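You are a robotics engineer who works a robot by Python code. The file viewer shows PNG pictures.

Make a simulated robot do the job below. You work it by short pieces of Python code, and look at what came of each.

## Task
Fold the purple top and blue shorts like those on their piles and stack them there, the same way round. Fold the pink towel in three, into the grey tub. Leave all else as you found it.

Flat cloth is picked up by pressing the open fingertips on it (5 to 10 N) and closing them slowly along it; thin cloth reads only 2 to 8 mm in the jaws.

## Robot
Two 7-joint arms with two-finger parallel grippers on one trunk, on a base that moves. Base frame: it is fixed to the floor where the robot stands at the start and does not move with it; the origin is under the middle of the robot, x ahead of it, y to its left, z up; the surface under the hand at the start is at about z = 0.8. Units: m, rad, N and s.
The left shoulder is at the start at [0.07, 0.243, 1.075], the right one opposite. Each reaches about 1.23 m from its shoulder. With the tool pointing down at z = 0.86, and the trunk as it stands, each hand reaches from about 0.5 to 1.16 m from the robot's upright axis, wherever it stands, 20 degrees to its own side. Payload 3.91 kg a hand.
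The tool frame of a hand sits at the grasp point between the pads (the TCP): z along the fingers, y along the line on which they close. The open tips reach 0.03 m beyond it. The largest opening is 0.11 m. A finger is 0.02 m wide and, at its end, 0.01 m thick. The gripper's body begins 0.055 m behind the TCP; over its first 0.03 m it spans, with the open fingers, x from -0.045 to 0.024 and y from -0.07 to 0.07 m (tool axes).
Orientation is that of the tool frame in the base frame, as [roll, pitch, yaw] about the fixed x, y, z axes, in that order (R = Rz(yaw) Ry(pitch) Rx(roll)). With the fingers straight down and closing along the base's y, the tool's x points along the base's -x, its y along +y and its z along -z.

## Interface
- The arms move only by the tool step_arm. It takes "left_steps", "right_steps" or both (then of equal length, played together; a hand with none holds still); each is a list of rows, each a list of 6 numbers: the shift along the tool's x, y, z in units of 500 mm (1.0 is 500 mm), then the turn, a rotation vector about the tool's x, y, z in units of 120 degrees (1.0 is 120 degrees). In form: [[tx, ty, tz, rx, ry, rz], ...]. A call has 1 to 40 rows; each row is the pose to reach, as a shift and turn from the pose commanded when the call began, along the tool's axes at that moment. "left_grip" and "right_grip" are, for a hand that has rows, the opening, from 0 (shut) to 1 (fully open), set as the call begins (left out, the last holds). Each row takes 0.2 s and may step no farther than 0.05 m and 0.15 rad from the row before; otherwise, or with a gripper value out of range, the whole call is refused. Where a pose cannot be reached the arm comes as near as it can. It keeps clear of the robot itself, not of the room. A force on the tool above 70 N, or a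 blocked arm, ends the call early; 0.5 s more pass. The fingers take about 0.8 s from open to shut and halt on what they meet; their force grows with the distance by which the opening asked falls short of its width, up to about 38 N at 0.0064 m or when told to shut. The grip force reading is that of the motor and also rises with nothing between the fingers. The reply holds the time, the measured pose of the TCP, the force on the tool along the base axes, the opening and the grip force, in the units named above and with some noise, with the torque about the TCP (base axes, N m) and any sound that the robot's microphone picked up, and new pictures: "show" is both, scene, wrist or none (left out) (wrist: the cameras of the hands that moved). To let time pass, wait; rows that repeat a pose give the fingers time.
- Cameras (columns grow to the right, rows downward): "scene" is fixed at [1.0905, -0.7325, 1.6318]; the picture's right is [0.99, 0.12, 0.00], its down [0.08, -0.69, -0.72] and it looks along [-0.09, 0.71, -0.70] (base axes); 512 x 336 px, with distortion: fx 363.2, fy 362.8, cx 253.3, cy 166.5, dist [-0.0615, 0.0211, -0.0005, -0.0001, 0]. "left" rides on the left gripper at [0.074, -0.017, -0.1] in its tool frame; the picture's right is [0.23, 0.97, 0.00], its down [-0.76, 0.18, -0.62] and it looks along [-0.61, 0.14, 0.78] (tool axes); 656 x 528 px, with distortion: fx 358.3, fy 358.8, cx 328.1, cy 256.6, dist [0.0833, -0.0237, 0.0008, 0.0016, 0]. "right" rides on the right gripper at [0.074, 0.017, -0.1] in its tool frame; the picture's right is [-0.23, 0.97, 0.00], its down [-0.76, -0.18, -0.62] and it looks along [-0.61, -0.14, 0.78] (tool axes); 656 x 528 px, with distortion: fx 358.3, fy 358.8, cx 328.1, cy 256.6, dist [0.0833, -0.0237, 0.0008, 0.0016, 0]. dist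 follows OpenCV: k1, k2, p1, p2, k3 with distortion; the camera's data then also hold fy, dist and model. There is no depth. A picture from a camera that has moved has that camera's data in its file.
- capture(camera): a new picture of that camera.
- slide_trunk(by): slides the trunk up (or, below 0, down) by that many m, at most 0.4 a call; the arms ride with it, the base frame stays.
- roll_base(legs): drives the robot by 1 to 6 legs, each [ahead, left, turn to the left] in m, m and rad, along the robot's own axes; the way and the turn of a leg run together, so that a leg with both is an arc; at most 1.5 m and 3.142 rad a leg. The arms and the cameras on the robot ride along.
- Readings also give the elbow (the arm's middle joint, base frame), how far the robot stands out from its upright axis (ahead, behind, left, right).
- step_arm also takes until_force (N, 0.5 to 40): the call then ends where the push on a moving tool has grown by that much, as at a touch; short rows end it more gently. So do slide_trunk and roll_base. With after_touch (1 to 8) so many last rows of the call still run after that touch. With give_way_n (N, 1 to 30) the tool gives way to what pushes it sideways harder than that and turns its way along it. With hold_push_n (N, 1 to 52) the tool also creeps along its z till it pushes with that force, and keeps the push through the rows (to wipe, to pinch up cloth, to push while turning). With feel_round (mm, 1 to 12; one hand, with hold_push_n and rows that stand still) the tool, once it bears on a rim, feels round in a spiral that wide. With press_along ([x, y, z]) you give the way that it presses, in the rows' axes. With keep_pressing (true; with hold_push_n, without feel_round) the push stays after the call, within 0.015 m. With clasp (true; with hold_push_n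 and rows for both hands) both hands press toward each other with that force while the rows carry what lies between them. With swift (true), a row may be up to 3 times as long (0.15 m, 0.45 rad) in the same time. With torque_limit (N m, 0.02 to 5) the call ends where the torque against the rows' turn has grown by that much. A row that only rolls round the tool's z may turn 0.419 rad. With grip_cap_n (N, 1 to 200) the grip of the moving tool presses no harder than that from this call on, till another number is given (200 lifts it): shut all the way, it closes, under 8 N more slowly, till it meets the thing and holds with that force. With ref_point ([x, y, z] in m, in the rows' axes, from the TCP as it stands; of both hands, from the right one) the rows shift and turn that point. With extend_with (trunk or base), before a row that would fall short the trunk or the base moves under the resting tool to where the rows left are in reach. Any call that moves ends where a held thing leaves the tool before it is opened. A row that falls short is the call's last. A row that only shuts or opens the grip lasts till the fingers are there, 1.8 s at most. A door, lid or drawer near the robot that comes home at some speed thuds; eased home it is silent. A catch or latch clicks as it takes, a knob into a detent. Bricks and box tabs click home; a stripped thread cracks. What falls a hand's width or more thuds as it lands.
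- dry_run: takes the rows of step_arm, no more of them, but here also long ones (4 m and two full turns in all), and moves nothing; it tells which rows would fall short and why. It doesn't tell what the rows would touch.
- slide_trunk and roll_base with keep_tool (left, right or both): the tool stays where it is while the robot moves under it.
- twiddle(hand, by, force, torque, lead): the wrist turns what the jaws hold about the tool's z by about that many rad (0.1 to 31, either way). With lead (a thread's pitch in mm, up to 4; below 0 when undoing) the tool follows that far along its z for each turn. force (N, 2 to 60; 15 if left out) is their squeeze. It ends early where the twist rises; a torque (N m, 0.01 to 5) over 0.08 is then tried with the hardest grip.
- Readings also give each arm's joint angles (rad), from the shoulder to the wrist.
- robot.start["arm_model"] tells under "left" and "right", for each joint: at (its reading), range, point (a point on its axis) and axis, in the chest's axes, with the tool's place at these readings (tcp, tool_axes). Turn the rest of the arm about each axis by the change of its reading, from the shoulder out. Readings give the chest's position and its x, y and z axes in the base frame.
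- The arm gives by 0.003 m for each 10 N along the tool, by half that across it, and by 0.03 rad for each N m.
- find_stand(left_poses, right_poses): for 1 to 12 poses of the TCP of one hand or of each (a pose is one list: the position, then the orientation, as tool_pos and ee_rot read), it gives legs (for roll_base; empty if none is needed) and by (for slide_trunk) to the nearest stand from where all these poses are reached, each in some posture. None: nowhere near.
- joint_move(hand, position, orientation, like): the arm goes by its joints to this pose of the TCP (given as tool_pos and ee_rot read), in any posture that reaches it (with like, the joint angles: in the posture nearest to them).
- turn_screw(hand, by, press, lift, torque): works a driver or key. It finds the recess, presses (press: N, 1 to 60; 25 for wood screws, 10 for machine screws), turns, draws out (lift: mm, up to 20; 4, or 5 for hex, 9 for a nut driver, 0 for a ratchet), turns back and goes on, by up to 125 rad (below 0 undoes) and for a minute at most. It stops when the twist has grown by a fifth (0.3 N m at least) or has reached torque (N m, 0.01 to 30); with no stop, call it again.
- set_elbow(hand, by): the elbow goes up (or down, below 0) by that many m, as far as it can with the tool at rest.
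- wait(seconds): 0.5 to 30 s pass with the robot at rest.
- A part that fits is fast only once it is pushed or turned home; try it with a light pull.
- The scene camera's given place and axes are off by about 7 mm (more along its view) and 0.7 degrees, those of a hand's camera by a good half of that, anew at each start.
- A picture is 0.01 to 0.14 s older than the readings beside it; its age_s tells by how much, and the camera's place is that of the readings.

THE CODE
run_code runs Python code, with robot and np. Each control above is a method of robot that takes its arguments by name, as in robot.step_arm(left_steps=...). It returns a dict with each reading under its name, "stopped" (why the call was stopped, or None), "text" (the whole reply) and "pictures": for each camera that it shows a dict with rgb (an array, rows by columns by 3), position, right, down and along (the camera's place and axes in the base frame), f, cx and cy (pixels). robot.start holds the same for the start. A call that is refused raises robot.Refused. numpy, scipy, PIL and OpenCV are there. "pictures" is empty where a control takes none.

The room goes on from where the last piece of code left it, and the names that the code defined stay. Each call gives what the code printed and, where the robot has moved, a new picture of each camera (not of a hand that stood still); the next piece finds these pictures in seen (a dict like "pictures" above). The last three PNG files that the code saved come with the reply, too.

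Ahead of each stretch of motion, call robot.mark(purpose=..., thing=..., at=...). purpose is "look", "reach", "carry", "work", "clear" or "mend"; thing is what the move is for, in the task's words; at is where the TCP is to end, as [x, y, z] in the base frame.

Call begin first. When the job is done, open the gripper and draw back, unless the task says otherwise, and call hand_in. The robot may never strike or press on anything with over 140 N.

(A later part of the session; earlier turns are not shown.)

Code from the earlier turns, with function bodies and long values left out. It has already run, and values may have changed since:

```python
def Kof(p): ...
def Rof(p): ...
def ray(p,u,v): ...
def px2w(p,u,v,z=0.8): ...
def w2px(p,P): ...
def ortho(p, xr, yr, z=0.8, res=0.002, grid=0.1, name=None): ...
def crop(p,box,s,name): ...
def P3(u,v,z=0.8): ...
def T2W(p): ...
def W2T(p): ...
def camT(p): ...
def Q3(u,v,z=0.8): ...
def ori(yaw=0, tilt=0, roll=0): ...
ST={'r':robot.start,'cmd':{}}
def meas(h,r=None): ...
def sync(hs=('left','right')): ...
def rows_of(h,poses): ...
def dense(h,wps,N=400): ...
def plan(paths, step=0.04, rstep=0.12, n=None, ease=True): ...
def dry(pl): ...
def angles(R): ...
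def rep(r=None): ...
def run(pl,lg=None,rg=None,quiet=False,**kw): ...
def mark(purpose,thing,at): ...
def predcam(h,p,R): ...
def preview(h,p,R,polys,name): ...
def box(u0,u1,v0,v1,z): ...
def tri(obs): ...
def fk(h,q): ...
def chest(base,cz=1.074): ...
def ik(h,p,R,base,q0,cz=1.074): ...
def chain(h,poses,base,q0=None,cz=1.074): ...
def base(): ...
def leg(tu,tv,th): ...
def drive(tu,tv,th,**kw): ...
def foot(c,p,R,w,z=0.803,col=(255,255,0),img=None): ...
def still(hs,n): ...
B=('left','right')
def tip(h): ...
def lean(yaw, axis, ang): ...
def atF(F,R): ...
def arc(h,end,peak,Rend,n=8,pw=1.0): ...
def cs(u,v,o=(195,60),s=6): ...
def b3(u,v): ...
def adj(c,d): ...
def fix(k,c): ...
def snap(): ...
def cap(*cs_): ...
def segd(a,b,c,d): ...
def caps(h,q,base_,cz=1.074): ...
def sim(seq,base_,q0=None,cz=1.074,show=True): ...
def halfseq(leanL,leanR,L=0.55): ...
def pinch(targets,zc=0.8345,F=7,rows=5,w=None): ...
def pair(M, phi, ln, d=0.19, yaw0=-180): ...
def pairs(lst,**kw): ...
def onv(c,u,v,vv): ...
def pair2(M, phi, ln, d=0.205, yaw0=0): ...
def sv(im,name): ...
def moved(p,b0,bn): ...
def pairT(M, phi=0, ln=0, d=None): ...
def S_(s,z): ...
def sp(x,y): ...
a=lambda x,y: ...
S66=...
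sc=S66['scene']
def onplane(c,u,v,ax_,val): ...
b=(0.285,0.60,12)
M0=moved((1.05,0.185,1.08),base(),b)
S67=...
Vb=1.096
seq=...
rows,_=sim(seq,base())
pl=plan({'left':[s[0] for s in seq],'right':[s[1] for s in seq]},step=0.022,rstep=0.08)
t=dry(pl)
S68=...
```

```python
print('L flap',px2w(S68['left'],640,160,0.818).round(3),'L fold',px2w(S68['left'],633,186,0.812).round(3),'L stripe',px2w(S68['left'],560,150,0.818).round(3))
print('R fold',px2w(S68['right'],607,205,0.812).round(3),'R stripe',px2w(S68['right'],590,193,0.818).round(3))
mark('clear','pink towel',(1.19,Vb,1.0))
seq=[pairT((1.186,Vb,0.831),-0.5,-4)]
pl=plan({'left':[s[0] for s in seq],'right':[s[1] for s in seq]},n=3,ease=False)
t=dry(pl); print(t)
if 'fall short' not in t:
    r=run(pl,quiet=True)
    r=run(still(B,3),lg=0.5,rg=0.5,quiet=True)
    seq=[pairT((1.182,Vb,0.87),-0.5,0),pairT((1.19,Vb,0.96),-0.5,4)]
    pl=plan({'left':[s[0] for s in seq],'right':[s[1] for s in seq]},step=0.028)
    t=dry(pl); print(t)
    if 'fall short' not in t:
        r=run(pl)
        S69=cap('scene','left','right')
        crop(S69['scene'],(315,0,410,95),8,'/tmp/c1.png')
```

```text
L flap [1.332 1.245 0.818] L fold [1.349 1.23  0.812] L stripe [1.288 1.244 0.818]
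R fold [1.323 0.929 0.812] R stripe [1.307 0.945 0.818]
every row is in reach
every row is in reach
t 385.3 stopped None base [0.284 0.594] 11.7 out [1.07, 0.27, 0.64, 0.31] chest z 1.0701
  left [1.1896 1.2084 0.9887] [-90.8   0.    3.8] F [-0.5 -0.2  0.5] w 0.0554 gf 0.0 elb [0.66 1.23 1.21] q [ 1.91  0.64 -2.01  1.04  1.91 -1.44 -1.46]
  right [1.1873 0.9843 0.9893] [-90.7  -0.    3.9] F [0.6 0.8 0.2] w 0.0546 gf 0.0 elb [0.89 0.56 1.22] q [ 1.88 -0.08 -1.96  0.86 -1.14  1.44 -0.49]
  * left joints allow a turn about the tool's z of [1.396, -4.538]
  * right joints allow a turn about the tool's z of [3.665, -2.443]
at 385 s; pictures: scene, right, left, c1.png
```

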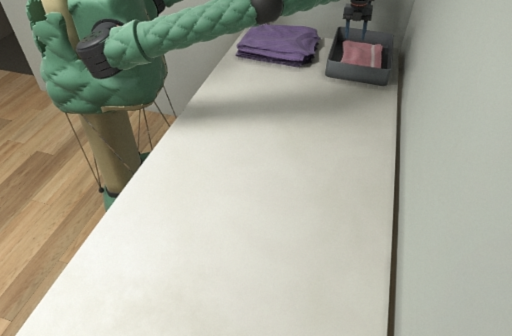

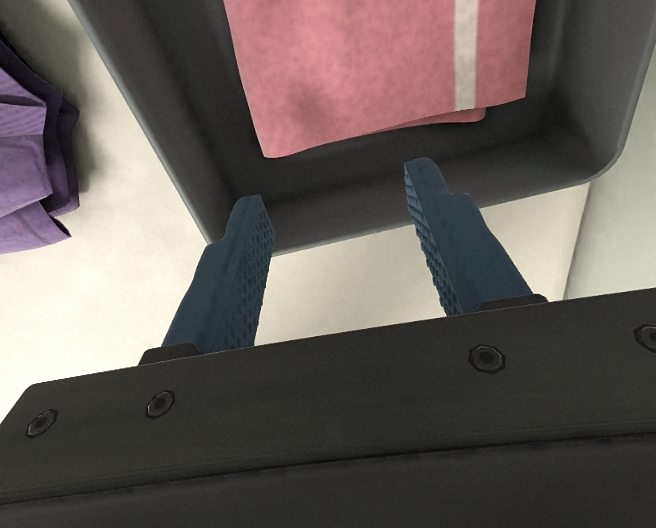

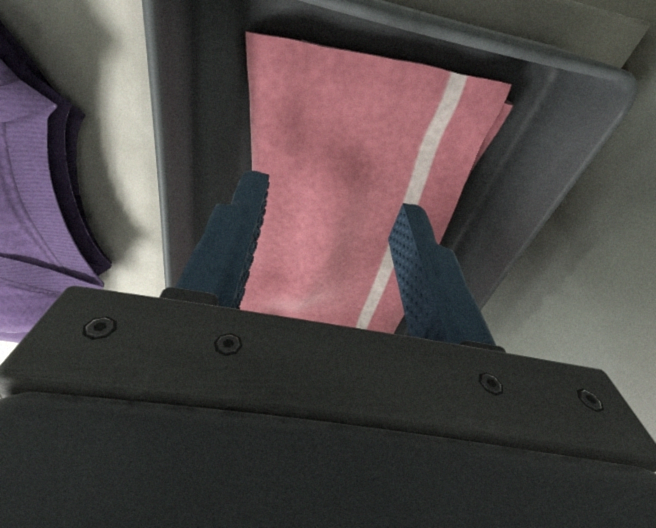

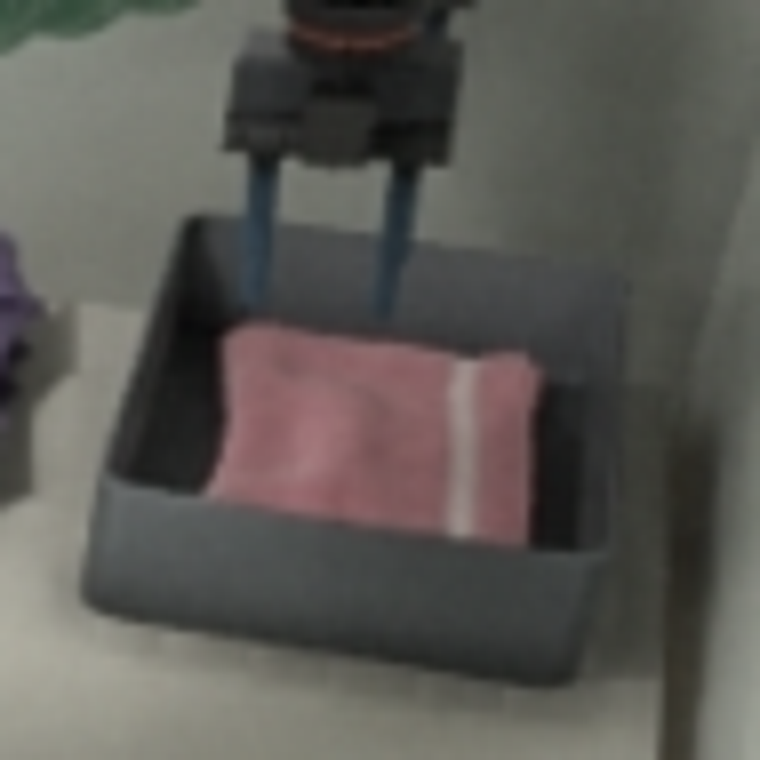

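```python
ortho(S69['left'],(1.05,1.42),(0.88,1.32),z=0.815,res=0.0007,grid=0.05,name='/tmp/ol.png')
ortho(S69['right'],(1.05,1.42),(0.85,1.15),z=0.815,res=0.0007,grid=0.05,name='/tmp/or.png')
crop(S69['left'],(230,10,540,340),3,'/tmp/c1.png')
sc=S69['scene']; sq=lambda x,y:(315+x/8,y/8)
print('near-left',tri([(S69['left'],246,32),(sc,*sq(228,327))]))
print('far-left',tri([(S69['left'],511,84),(S68['left'],640,160)]),tri([(S69['left'],511,84),(sc,*sq(540,358))]))
print('far-left fold',tri([(S69['left'],513,105),(S68['left'],633,186)]))
print('R fold',tri([(S69['right'],485,120),(S68['right'],607,205)]),'R stripe',tri([(S69['right'],465,109),(S68['right'],590,193)]))
```

```text
near-left (array([1.14076751, 1.24067002, 0.82305913]), [0.0006, 0.0006])
far-left (array([1.31943265, 1.24742012, 0.82707886]), [0.0003, 0.0003]) (array([1.32599486, 1.24719401, 0.82463592]), [0.0045, 0.0045])
far-left fold (array([1.32953738, 1.23502367, 0.82539808]), [0.0003, 0.0003])
R fold (array([1.30207518, 0.947378  , 0.83281429]), [0.001, 0.001]) R stripe (array([1.28607733, 0.96221468, 0.83999835]), [0.0015, 0.0015])
at 385 s; pictures: ol.png, or.png, c1.png
```

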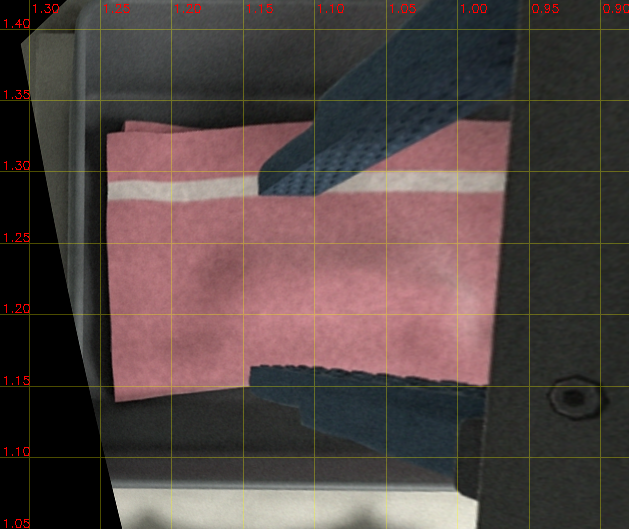

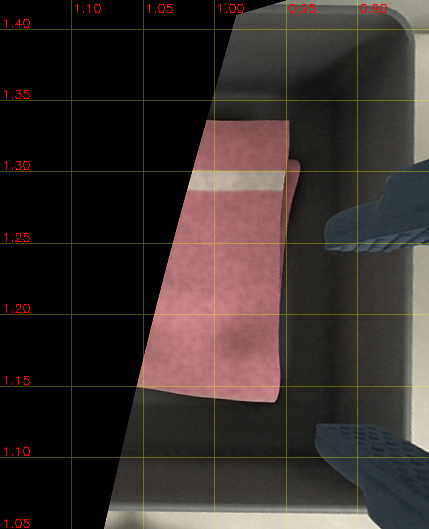

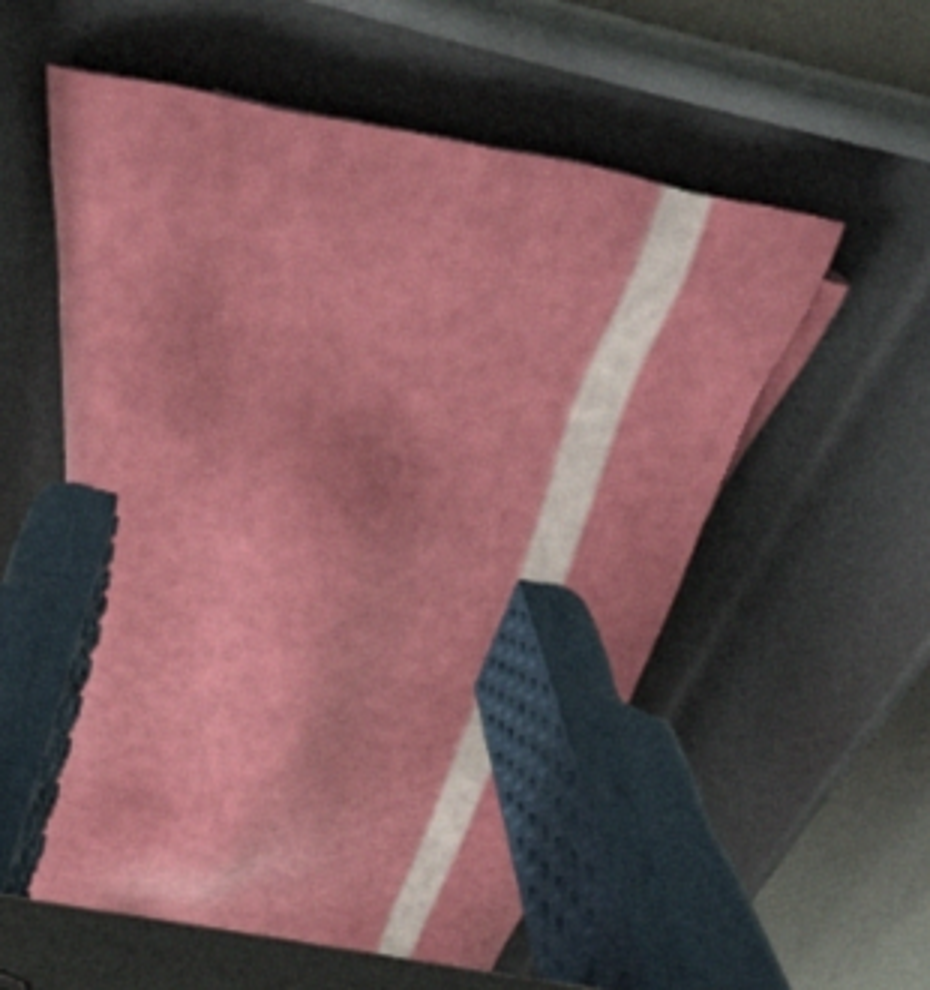

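```python
mark('work','pink towel',(1.195,1.13,0.85))
R0=ori(-90.5)
pL_=(1.195,1.14); pR_=(1.28,0.972)
seq=[(((*pL_,0.93),R0),((*pR_,0.93),R0)),(((*pL_,0.855),R0),((*pR_,0.855),R0))]
rows,_=sim(seq,base())
pl=plan({'left':[s[0] for s in seq],'right':[s[1] for s in seq]},step=0.028)
t=dry(pl); print(t)
```

```text
err 0.016 0.03 clear 0.033 vmax 1.28 elbL [0.7  1.2  1.18] elbR [0.85 0.68 1.1 ] qL [ 1.8  0.6 -2.   1.   1.9 -1.4 -1.4] qR [ 1.6 -0.3 -1.9  0.1 -1.2  1.6 -0.9]
  err 0.016 0.03 clear 0.033 vmax 1.28 elbL [0.71 1.2  1.15] elbR [0.85 0.68 1.06] qL [ 1.8  0.6 -2.   1.   1.9 -1.3 -1.4] qR [ 1.6 -0.3 -1.9  0.1 -1.2  1.5 -0.9]
right hand would fall short: row 4, 5, 6, 7, 8, 9 (row 4: the arm would meet the robot's body; short by 0.018 m and 0.017 rad; no clear posture reaches the last pose from here; it does with the base 0.1 m ahead and 0.0 to the left; it does with the tool turned by [0.297, -0.436, 0.0] rad about the base axes; with extend_with the robot looks for a place from which the rows are in reach)
at 385 s; pictures: scene
```

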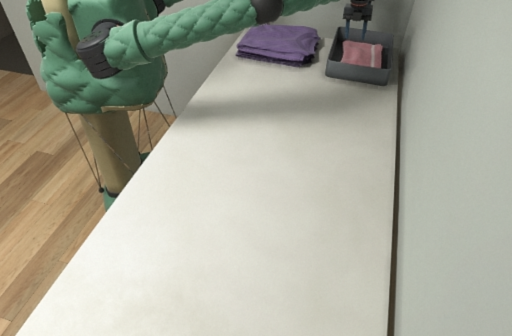

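```python
mark('work','pink towel',(1.195,1.09,0.85))
pL_=(1.197,1.09)
pl=plan({'left':[((1.195,1.13,0.95),R0),((*pL_,0.90),R0),((*pL_,0.857),R0)],'right':[((1.13,0.87,1.03),ori(-88)),((1.09,0.78,1.05),ori(-85)),((1.06,0.71,1.06),ori(-82))]},step=0.03)
t=dry(pl); print(t)
if 'fall short' not in t:
    r=run(pl,lg=0.2,rg=0.6,quiet=True)
    rep()
    if not r['stopped']:
        pl=plan({'left':[((*pL_,0.838),R0)]},n=4,ease=False)
        r=run(pl,until_force=4)
```

```text
every row is in reach
t 390.6 stopped None base [0.284 0.594] 11.7 out [1.06, 0.27, 0.6, 0.53] chest z 1.0702
  left [1.1972 1.09   0.8566] [-90.8   0.    0.1] F [0.1 0.  1.4] w 0.0225 gf 0.6 elb [0.71 1.2  1.16] q [ 1.8   0.56 -2.04  1.14  1.89 -1.33 -1.28]
  right [1.0609 0.7103 1.0591] [-1.727e+02 -1.000e-01  1.000e-01] F [ 0.4  0.7 -0.1] w 0.0657 gf 0.0 elb [0.84 0.27 1.37] q [ 2.25  0.43 -2.15  1.68 -0.98  1.29  1.07]
  * left joints allow a turn about the tool's z of [1.571, -4.363]
  * right joints allow a turn about the tool's z of [2.094, -4.189]
t 391.9 stopped stopped in row 4 (left hand): the force on the tool changed by as much as was asked; the commanded pose now lies on the row's line, as far along as the tool got base [0.284 0.594] 11.7 out [1.06, 0.27, 0.6, 0.53] chest z 1.0701
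  left [1.1967 1.0906 0.8497] [-90.8   0.2   0.4] F [-1.3 -0.1  4.2] w 0.0213 gf 0.2 elb [0.71 1.2  1.16] q [ 1.8   0.56 -2.06  1.15  1.9  -1.31 -1.29]
  right [1.0609 0.7107 1.059 ] [-1.727e+02 -1.000e-01  1.000e-01] F [0.1 0.7 0.2] w 0.0657 gf 0.0 elb [0.84 0.27 1.37] q [ 2.25  0.42 -2.15  1.68 -0.98  1.29  1.07]
  * left joints allow a turn about the tool's z of [1.571, -4.363]
  * stopped in row 4 (left hand) the force on the tool changed by as much as was asked; the commanded pose now lies on the row's line, as far along as the tool got
at 392 s; pictures: scene, right, left
```

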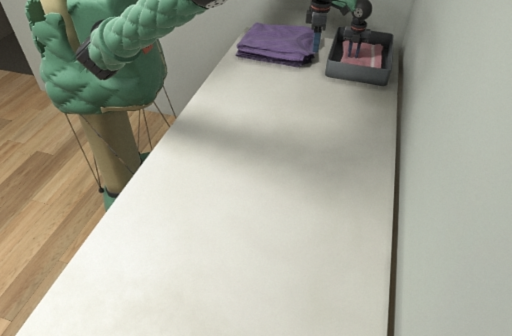

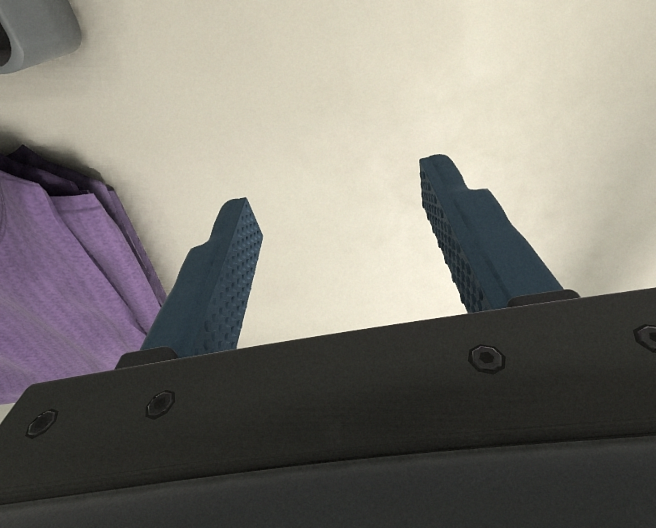

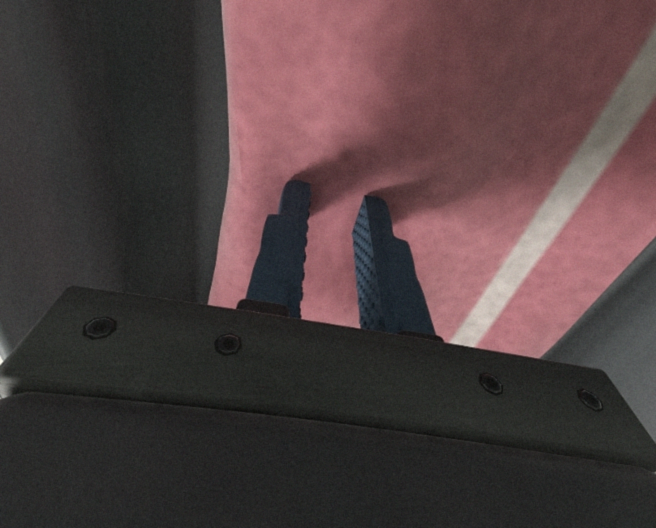

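```python
from scipy.spatial.transform import Rotation as Rot_
Rkeep=R0.copy()
R0=Rot_.from_euler('z',90.5,degrees=True).as_matrix()@Rkeep
print(np.abs(ori(-90.5)-Rkeep).max())
mark('clear','pink towel',(0.95,1.05,1.17))
seq=[((1.197,1.09,0.93),ori(-90.5)),((1.15,1.10,1.05),ori(-90)),((1.0,1.06,1.15),ori(-88))]
cur=ST['cmd']['right']
rows,_=sim([(s,cur) for s in seq],base())
pl=plan({'left':seq},step=0.035)
t=dry(pl); print(t)
if 'fall short' not in t and rows[:,3].max()<1.385 and np.abs(ori(-90.5)-Rkeep).max()<1e-6:
    r=run(pl,lg=0.7)
    S70=cap('scene','left','right')
    crop(S70['scene'],(225,5,410,95),6,'/tmp/c1.png')
```

```text
0.0
  err 0.000 0.00 clear 0.270 vmax 1.26 elbL [0.71 1.18 1.19] elbR [0.85 0.27 1.37] qL [ 1.8  0.5 -2.   1.1  1.9 -1.4 -1.3] qR [ 2.2  0.4 -2.2  1.6 -1.   1.3  1. ]
  err 0.000 0.00 clear 0.266 vmax 1.29 elbL [0.66 1.21 1.25] elbR [0.85 0.27 1.37] qL [ 2.   0.6 -2.   1.2  2.  -1.5 -1.3] qR [ 2.2  0.4 -2.2  1.6 -1.   1.3  1. ]
  err 0.000 0.00 clear 0.235 vmax 1.35 elbL [0.55 1.27 1.3 ] elbR [0.85 0.27 1.37] qL [ 2.2  0.8 -2.   1.6  2.  -1.6 -1. ] qR [ 2.2  0.4 -2.2  1.6 -1.   1.3  1. ]
every row is in reach
t 395.9 stopped None base [0.284 0.594] 11.7 out [0.88, 0.27, 0.71, 0.53] chest z 1.0708
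  left [1.0027 1.0585 1.1503] [-87.7  -0.1  -0.4] F [-0.4  0.   0.6] w 0.0767 gf 0.1 elb [0.54 1.27 1.31] q [ 2.24  0.8  -2.    1.62  2.01 -1.62 -1.01]
  right [1.0607 0.7107 1.0593] [-1.727e+02 -1.000e-01  1.000e-01] F [0.5 0.6 0.3] w 0.0657 gf 0.1 elb [0.84 0.27 1.37] q [ 2.25  0.43 -2.15  1.68 -0.98  1.29  1.06]
  * left joints allow a turn about the tool's z of [1.92, -4.189]
at 396 s; pictures: scene, left, c1.png
```

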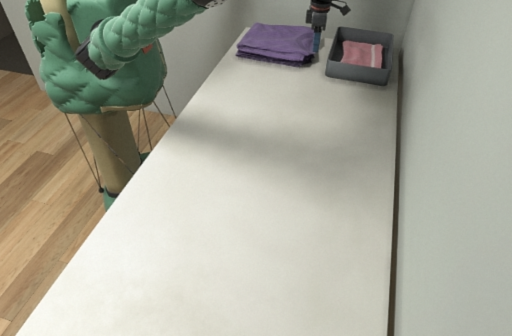

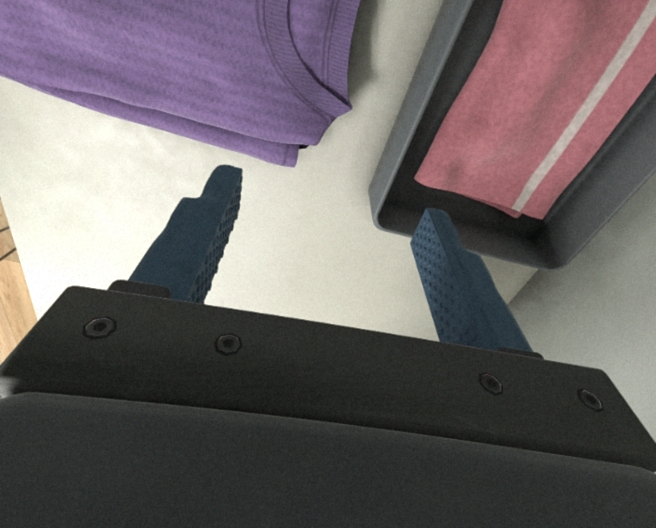

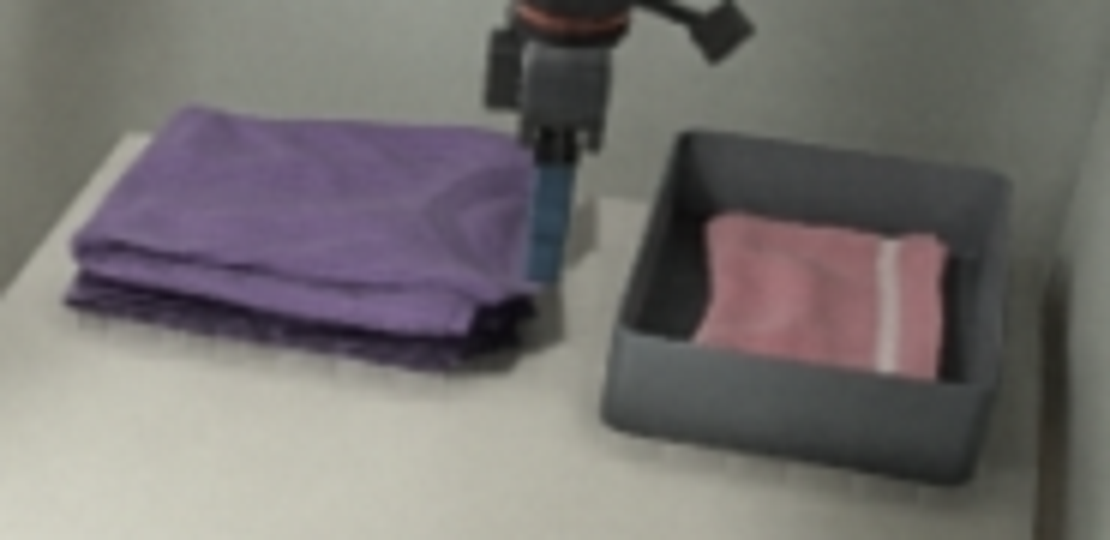

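```python
ortho(S70['left'],(0.6,1.42),(0.85,1.32),z=0.825,res=0.001,grid=0.05,name='/tmp/ol.png')
crop(S70['left'],(350,0,656,290),3,'/tmp/c2.png')
print('tub corner',px2w(S70['left'],374,228,0.879).round(3),px2w(S70['left'],560,268,0.879).round(3))
print('towel right corners',px2w(S70['left'],415,180,0.822).round(3),px2w(S70['left'],543,220,0.825).round(3))
```

```text
tub corner [1.101 0.907 0.879] [1.356 0.913 0.879]
towel right corners [1.145 0.958 0.822] [1.335 0.948 0.825]
at 396 s; pictures: ol.png, c2.png
```

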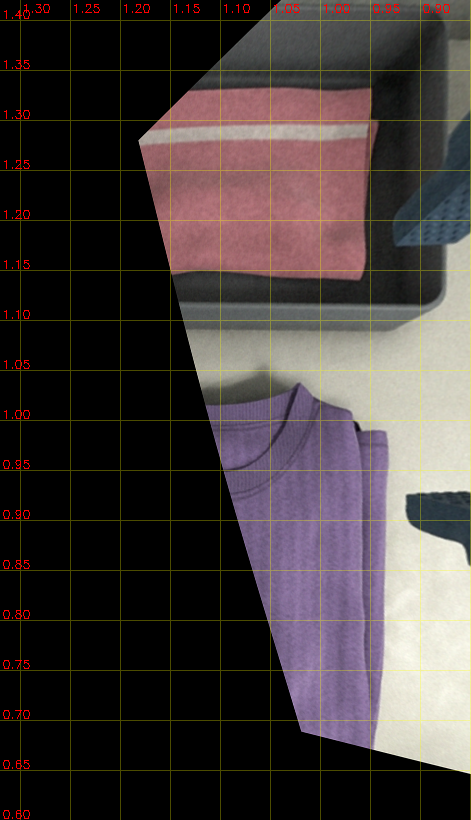

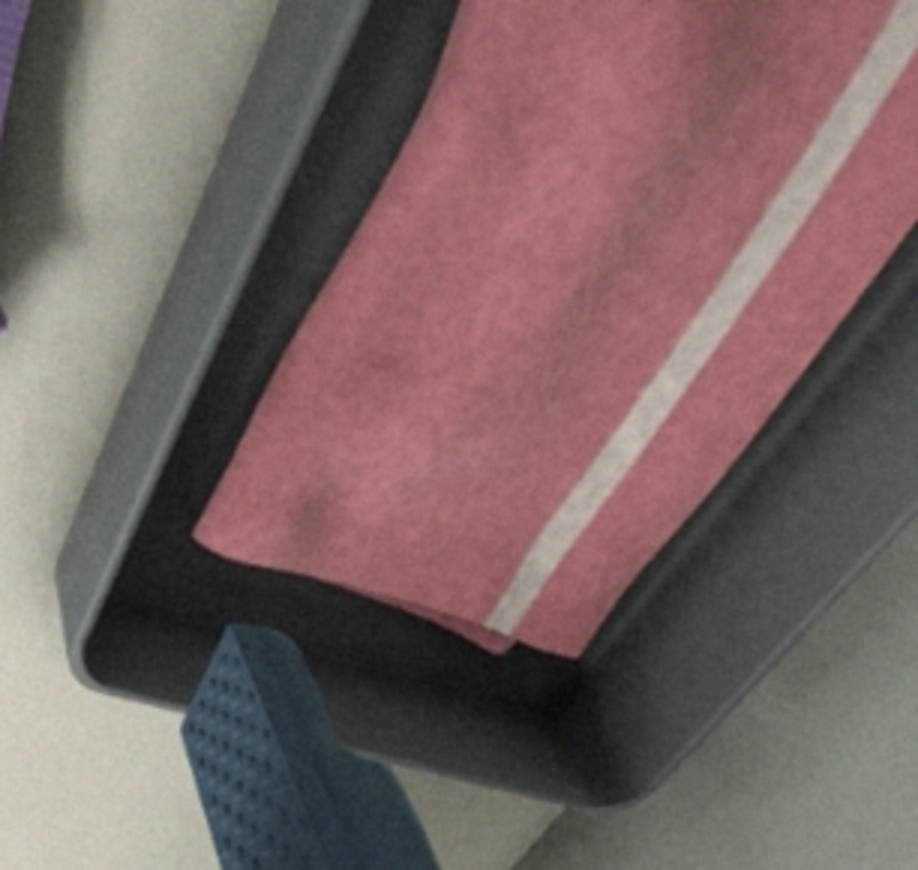

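Request:
hand_in()

```text
Handed in.
```

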